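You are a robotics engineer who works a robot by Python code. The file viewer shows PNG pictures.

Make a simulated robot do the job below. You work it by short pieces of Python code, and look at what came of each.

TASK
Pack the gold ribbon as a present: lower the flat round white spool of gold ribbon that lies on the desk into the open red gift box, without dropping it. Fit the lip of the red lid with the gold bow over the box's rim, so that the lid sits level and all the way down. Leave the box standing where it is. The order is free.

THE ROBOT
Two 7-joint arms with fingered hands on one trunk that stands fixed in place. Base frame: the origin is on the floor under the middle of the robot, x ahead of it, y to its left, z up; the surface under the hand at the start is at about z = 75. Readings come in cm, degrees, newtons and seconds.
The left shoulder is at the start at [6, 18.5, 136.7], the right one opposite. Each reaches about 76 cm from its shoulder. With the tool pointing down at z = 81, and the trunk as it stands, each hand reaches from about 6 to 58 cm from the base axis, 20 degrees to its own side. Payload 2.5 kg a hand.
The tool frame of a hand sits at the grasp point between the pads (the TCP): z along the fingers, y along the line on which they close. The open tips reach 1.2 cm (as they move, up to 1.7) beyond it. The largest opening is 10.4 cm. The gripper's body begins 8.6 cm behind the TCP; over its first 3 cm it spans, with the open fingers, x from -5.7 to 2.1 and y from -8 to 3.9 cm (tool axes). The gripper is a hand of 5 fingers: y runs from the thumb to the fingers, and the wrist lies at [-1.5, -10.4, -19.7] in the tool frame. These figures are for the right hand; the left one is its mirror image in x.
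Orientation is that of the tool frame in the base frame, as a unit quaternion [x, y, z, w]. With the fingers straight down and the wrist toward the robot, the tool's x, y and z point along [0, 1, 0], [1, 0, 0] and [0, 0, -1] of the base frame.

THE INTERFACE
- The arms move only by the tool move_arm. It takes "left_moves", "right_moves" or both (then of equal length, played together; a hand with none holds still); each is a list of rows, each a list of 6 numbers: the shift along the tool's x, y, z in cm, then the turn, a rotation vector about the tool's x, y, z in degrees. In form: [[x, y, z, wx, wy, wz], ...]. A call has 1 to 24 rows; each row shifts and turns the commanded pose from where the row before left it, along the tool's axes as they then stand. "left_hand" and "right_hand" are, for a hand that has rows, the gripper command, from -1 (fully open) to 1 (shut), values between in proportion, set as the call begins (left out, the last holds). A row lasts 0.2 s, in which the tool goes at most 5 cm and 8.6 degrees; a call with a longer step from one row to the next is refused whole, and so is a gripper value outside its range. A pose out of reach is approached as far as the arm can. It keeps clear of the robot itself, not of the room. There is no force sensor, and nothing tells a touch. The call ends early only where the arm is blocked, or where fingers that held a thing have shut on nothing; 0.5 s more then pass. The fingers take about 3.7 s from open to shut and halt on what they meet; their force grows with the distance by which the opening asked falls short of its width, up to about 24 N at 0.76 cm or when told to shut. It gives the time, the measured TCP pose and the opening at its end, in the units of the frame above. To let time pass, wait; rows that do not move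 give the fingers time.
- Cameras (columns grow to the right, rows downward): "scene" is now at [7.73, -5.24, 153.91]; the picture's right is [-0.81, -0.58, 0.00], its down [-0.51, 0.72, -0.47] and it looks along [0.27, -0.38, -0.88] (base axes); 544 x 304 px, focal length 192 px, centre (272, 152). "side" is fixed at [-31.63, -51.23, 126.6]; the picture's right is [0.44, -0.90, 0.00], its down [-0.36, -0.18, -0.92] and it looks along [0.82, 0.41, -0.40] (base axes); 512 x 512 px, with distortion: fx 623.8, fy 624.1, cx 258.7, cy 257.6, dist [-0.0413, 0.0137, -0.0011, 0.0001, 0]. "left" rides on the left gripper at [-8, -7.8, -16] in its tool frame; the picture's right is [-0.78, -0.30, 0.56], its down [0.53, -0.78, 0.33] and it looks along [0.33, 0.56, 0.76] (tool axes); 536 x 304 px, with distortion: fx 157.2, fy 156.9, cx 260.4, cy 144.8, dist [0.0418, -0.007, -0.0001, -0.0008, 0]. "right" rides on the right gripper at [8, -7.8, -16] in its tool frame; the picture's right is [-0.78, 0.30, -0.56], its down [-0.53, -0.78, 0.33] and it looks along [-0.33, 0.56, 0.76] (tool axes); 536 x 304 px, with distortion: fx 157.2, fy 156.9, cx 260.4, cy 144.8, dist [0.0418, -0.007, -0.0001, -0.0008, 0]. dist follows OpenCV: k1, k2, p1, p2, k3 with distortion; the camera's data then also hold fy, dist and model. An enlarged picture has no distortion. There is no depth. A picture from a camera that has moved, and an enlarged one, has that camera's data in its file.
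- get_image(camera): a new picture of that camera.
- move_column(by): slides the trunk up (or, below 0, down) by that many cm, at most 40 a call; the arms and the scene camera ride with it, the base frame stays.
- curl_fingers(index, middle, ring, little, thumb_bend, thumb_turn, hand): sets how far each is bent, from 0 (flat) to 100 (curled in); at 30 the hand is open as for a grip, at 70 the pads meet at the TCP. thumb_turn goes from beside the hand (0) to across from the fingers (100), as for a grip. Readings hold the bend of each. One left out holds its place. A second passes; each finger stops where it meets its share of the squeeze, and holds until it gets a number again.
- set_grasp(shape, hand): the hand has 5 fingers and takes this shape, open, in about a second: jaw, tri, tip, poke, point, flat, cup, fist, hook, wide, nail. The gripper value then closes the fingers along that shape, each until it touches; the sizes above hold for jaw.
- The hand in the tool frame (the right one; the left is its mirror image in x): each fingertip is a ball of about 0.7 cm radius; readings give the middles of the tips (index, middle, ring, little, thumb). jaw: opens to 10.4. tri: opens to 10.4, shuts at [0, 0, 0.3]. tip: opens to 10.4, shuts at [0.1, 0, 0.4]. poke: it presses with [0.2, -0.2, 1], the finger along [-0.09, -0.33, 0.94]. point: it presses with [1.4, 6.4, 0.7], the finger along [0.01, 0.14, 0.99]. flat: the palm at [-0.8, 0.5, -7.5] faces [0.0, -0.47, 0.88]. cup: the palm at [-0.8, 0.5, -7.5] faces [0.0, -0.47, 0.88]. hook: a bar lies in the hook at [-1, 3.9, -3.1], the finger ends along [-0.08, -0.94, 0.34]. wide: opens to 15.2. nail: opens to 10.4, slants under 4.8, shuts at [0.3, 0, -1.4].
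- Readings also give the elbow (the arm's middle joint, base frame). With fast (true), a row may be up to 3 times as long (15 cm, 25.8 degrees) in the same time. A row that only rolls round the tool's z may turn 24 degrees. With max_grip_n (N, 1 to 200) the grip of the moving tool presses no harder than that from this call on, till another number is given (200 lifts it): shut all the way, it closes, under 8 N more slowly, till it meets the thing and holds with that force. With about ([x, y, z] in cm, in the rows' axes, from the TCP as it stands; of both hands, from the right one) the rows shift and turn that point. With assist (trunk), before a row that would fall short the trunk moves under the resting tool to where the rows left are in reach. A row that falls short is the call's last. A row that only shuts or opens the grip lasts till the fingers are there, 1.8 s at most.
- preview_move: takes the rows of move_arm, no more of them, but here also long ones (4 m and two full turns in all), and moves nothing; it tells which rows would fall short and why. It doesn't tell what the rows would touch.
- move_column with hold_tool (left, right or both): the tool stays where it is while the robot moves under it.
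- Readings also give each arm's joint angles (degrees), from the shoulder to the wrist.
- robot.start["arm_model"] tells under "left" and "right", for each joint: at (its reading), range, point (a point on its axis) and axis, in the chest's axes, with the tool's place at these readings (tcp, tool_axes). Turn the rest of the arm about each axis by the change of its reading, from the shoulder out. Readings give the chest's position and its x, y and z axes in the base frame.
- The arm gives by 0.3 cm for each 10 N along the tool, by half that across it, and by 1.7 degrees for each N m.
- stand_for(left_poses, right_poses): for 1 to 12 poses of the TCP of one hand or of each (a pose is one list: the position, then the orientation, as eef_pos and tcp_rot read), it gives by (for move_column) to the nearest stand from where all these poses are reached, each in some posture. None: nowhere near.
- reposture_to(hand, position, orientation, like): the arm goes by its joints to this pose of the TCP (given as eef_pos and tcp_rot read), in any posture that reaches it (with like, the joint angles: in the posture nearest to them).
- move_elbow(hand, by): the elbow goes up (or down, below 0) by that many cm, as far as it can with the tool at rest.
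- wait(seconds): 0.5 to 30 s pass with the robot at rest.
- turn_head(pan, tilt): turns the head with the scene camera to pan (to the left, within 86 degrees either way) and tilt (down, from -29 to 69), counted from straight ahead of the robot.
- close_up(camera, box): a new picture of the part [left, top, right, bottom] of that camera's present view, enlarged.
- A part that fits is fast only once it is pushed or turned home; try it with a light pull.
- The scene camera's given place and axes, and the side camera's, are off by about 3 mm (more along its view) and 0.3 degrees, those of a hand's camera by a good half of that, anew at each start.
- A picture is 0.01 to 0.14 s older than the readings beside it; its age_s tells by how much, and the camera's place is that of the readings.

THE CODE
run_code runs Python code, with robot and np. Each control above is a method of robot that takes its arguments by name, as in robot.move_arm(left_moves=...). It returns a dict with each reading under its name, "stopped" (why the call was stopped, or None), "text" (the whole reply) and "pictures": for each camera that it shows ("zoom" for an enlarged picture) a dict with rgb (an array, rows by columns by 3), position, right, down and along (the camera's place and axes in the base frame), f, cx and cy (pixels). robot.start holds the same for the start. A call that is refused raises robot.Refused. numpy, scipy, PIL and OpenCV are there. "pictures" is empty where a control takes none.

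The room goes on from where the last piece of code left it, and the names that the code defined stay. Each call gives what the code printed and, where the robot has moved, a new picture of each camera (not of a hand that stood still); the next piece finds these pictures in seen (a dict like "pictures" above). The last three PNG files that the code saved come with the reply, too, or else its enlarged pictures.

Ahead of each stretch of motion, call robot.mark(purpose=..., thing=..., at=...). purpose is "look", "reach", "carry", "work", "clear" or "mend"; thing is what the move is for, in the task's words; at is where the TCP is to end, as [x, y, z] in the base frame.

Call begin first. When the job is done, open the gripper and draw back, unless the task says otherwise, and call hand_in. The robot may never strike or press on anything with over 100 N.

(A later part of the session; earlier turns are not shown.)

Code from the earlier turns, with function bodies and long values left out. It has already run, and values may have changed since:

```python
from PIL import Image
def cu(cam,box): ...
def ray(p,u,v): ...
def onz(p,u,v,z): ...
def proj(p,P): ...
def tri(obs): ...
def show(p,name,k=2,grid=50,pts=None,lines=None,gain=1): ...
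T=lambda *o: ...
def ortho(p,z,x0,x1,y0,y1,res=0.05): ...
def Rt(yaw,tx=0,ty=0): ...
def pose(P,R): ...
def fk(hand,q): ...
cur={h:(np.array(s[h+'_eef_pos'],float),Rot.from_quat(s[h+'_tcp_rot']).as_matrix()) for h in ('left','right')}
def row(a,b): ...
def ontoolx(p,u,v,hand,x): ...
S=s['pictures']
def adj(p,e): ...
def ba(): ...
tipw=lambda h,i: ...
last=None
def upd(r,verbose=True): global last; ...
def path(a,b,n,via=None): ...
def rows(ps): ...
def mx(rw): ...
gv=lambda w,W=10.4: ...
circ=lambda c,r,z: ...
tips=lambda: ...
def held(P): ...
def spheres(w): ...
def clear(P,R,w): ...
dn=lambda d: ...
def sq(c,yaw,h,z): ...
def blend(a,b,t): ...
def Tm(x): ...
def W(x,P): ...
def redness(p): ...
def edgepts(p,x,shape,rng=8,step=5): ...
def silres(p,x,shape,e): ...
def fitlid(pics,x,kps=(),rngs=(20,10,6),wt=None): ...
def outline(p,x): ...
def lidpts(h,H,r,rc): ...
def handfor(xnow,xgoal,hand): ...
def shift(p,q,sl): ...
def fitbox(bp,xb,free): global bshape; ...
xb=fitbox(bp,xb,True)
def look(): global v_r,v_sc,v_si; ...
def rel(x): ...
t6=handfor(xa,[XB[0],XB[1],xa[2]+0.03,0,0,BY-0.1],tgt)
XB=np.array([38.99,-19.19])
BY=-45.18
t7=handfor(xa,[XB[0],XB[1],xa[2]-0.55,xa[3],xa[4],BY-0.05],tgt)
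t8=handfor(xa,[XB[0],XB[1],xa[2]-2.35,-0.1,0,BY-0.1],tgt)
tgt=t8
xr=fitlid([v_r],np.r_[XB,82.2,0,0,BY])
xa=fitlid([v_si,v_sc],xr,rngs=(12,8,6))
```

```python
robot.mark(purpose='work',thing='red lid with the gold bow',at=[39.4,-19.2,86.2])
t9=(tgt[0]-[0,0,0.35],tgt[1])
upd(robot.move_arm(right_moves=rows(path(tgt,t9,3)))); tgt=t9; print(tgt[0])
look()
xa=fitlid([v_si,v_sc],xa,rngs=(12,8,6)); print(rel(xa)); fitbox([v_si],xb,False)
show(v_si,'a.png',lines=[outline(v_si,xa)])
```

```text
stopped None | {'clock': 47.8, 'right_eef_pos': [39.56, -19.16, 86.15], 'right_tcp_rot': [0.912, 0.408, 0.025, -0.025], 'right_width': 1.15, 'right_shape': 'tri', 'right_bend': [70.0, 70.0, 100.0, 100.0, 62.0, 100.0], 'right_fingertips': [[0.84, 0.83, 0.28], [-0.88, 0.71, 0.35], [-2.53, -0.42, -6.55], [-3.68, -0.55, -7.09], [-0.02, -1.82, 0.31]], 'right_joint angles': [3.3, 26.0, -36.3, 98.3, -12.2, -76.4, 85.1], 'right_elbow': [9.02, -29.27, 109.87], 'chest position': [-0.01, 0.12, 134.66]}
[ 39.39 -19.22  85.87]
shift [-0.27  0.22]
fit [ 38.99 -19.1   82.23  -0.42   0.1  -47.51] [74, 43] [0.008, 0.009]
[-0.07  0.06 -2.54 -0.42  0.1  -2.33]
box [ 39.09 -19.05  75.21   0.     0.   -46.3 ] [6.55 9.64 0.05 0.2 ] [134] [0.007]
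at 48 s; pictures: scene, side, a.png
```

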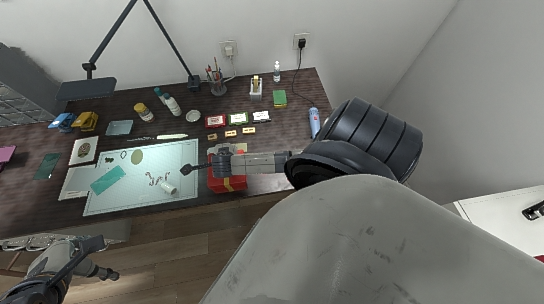

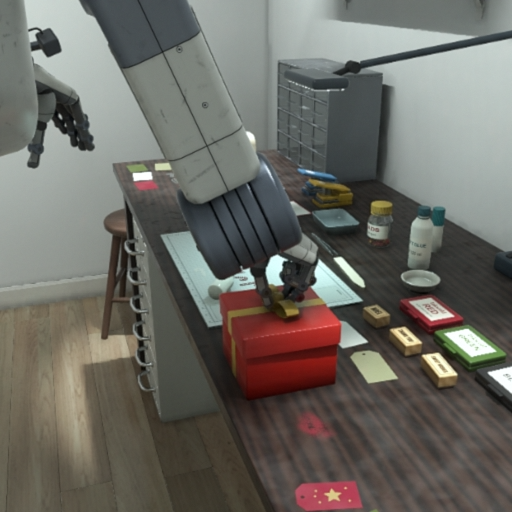

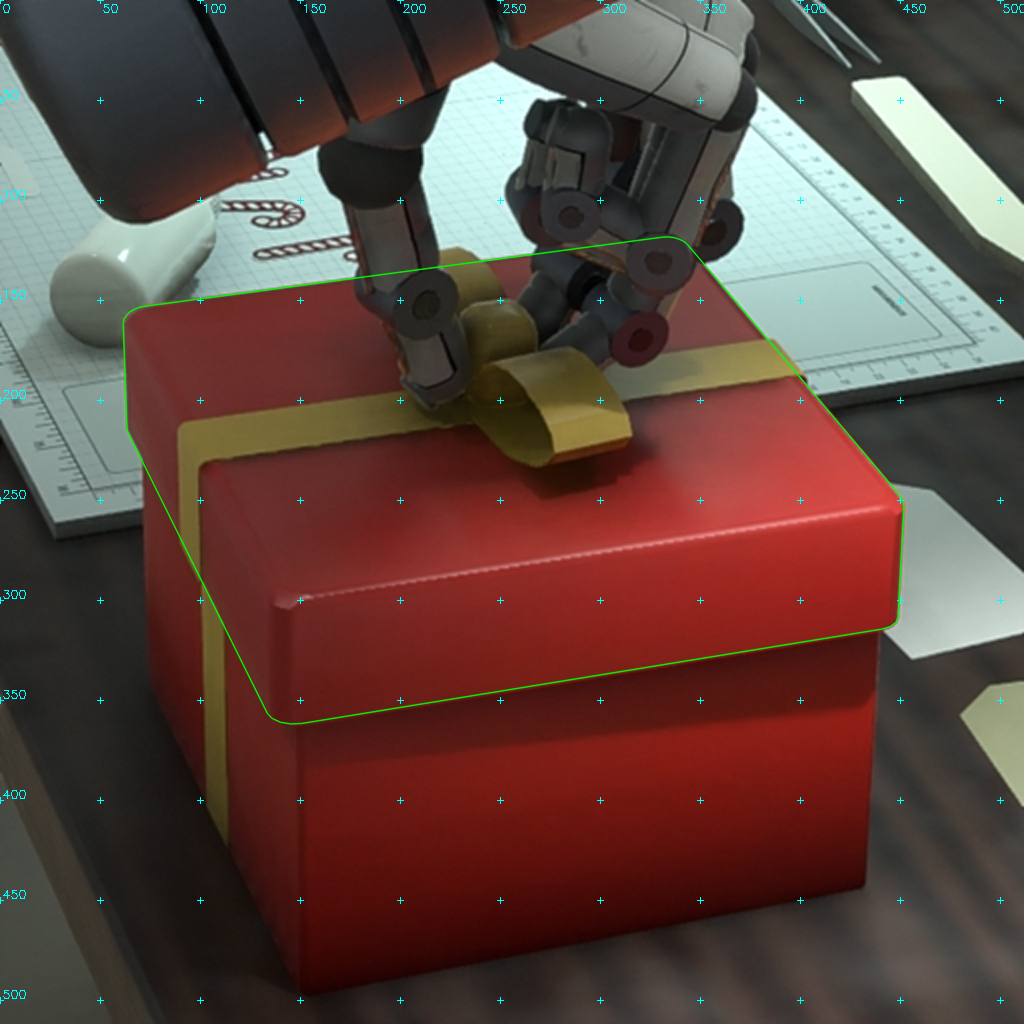

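```python
robot.mark(purpose='clear',thing='red lid with the gold bow',at=[35,-36,102])
upd(robot.move_arm(right_moves=[dn([0,0,0.3]),[0]*6,dn([0,0,0.1]),dn([0,0,0.2]),dn([0,0,0.2])],right_hand=gv(4.5)))
if last['right_width']>3:
    rr=rows(path(cur['right'],(np.array([35,-36,102.]),Rt(-40)),13,via=[cur['right'][0]+[0,0,13]]))
    pv=robot.preview_move(right_moves=rr); print(pv['text'][:200],mx(rr))
    if 'every row is in reach' in pv['text']:
        upd(robot.move_arm(right_moves=rr,right_hand=-1))
look()
xa=fitlid([v_si,v_sc],xa,rngs=(12,8,6)); print(rel(xa)); fitbox([v_si],xb,False)
show(v_si,'a.png',grid=0);show(v_sc,'b.png',grid=0)
now=robot.get_image(camera='side')['pictures']['side']
Image.fromarray(np.hstack([S['side']['rgb'],now['rgb']])).save('c.png')
```

```text
stopped None | {'clock': 49.3, 'right_eef_pos': [39.39, -19.39, 86.61], 'right_tcp_rot': [0.913, 0.407, 0.022, -0.025], 'right_width': 4.6, 'right_shape': 'tri', 'right_bend': [53.0, 52.0, 96.0, 97.0, 53.0, 100.0], 'right_fingertips': [[0.85, 2.98, 0.25], [-0.75, 2.99, 0.44], [-2.53, -0.55, -5.68], [-3.63, -0.85, -6.35], [-0.02, -3.11, 0.32]], 'right_joint angles': [3.2, 26.3, -36.0, 99.4, -11.8, -77.5, 84.5], 'right_elbow': [9.12, -29.54, 109.99], 'chest position': [0.03, 0.1, 134.66]}
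every row is in reach
right fingertips at the last pose, as now bent (base frame): [[37.9, -37.2, 101.8], [36.8, -38.4, 101.7], [33.0, -37.4, 107.8], [32.1, -38.2, 108.4], [32.7, -33.9, 101.8]] (np.float64(2.5060443015469542), np.float64(0.4360029731168837))
stopped None | {'clock': 52.3, 'right_eef_pos': [35.13, -35.87, 102.13], 'right_tcp_rot': [0.906, 0.423, -0.001, -0.001], 'right_width': 9.65, 'right_shape': 'tri', 'right_bend': [31.0, 30.0, 95.0, 96.0, 34.0, 97.0], 'right_fingertips': [[0.92, 5.76, 0.43], [-0.75, 5.86, 0.39], [-2.49, -0.72, -5.57], [-3.6, -0.95, -6.15], [-0.02, -5.99, 0.14]], 'right_joint angles': [-21.6, 58.9, 5.4, 128.2, 21.4, -81.0, 71.1], 'right_elbow': [2.84, -41.54, 121.09], 'chest position': [-0.01, 0.0, 134.69]}
shift [0.04 0.02]
fit [ 38.97 -19.13  82.29  -0.27   0.1  -47.48] [92, 82] [0.004, 0.049]
[-0.06  0.03 -2.48 -0.27  0.1  -2.3 ]
box [ 39.09 -19.08  75.21   0.     0.   -46.41] [6.55 9.64 0.05 0.2 ] [79] [0.009]
at 55 s; pictures: scene, right, side, a.png, b.png, c.png
```

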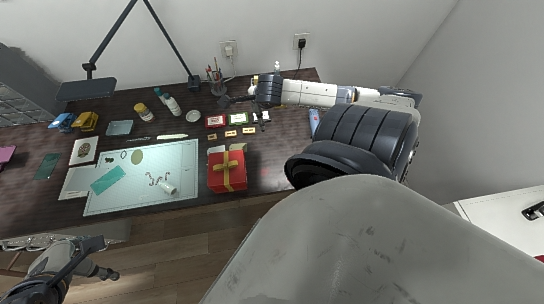

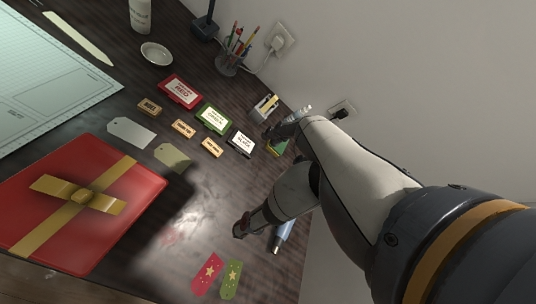

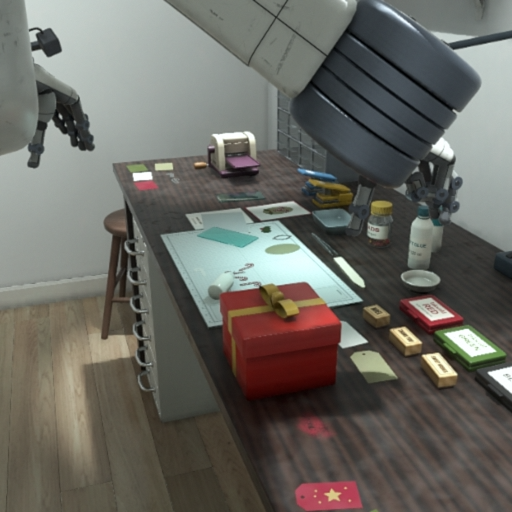

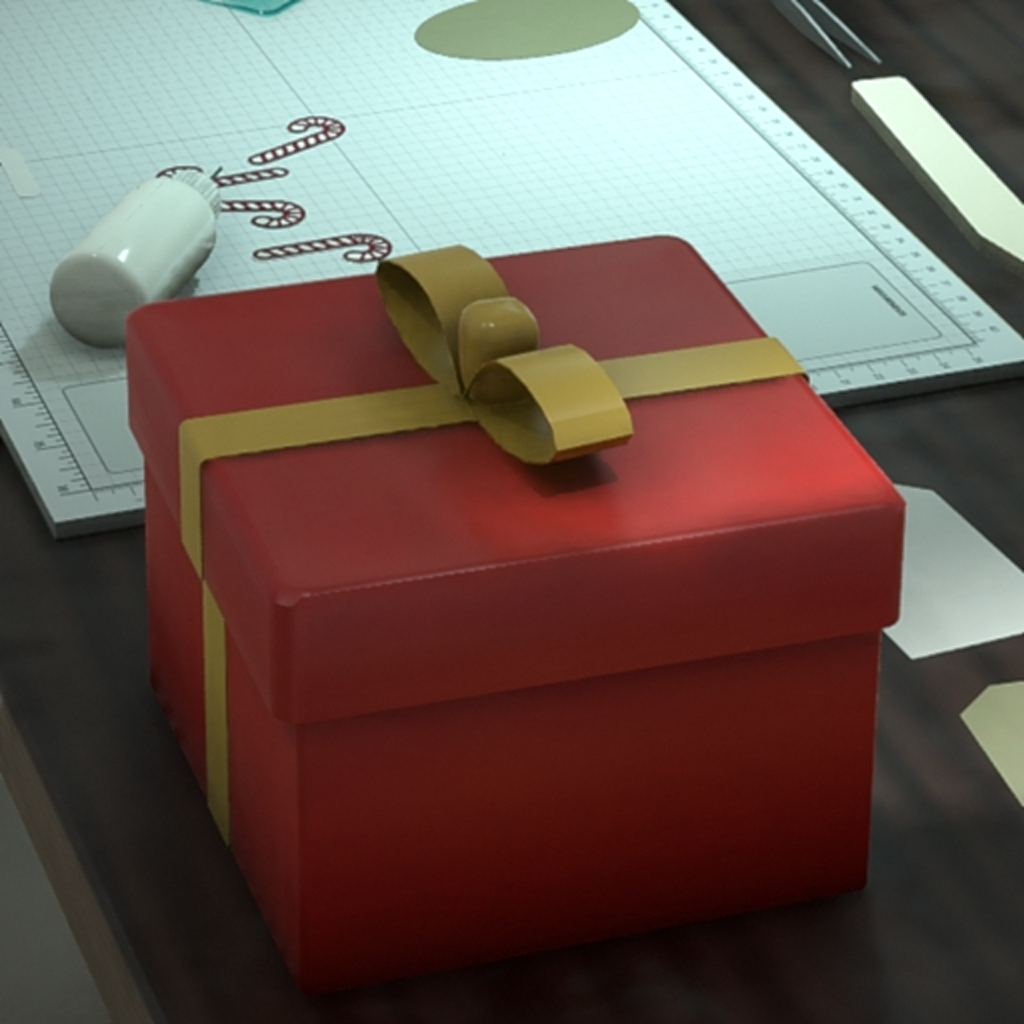

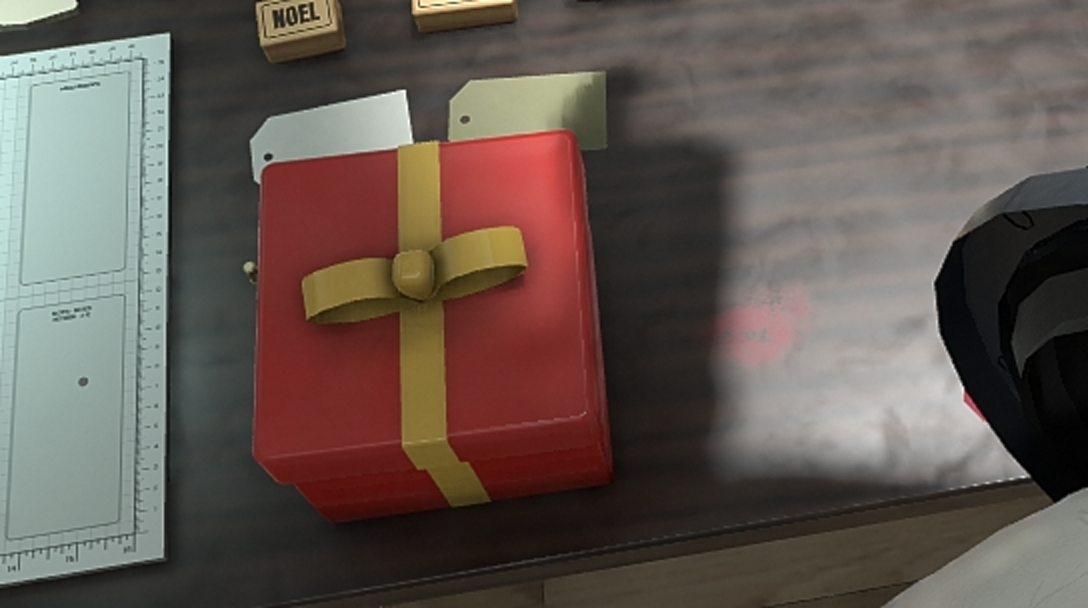

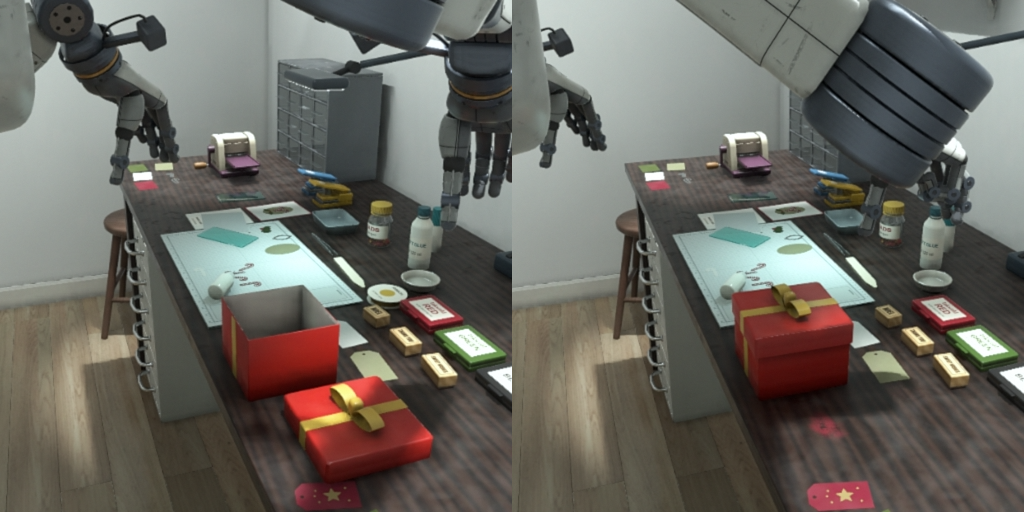

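Request:
hand_in()

```text
Handed in.
```

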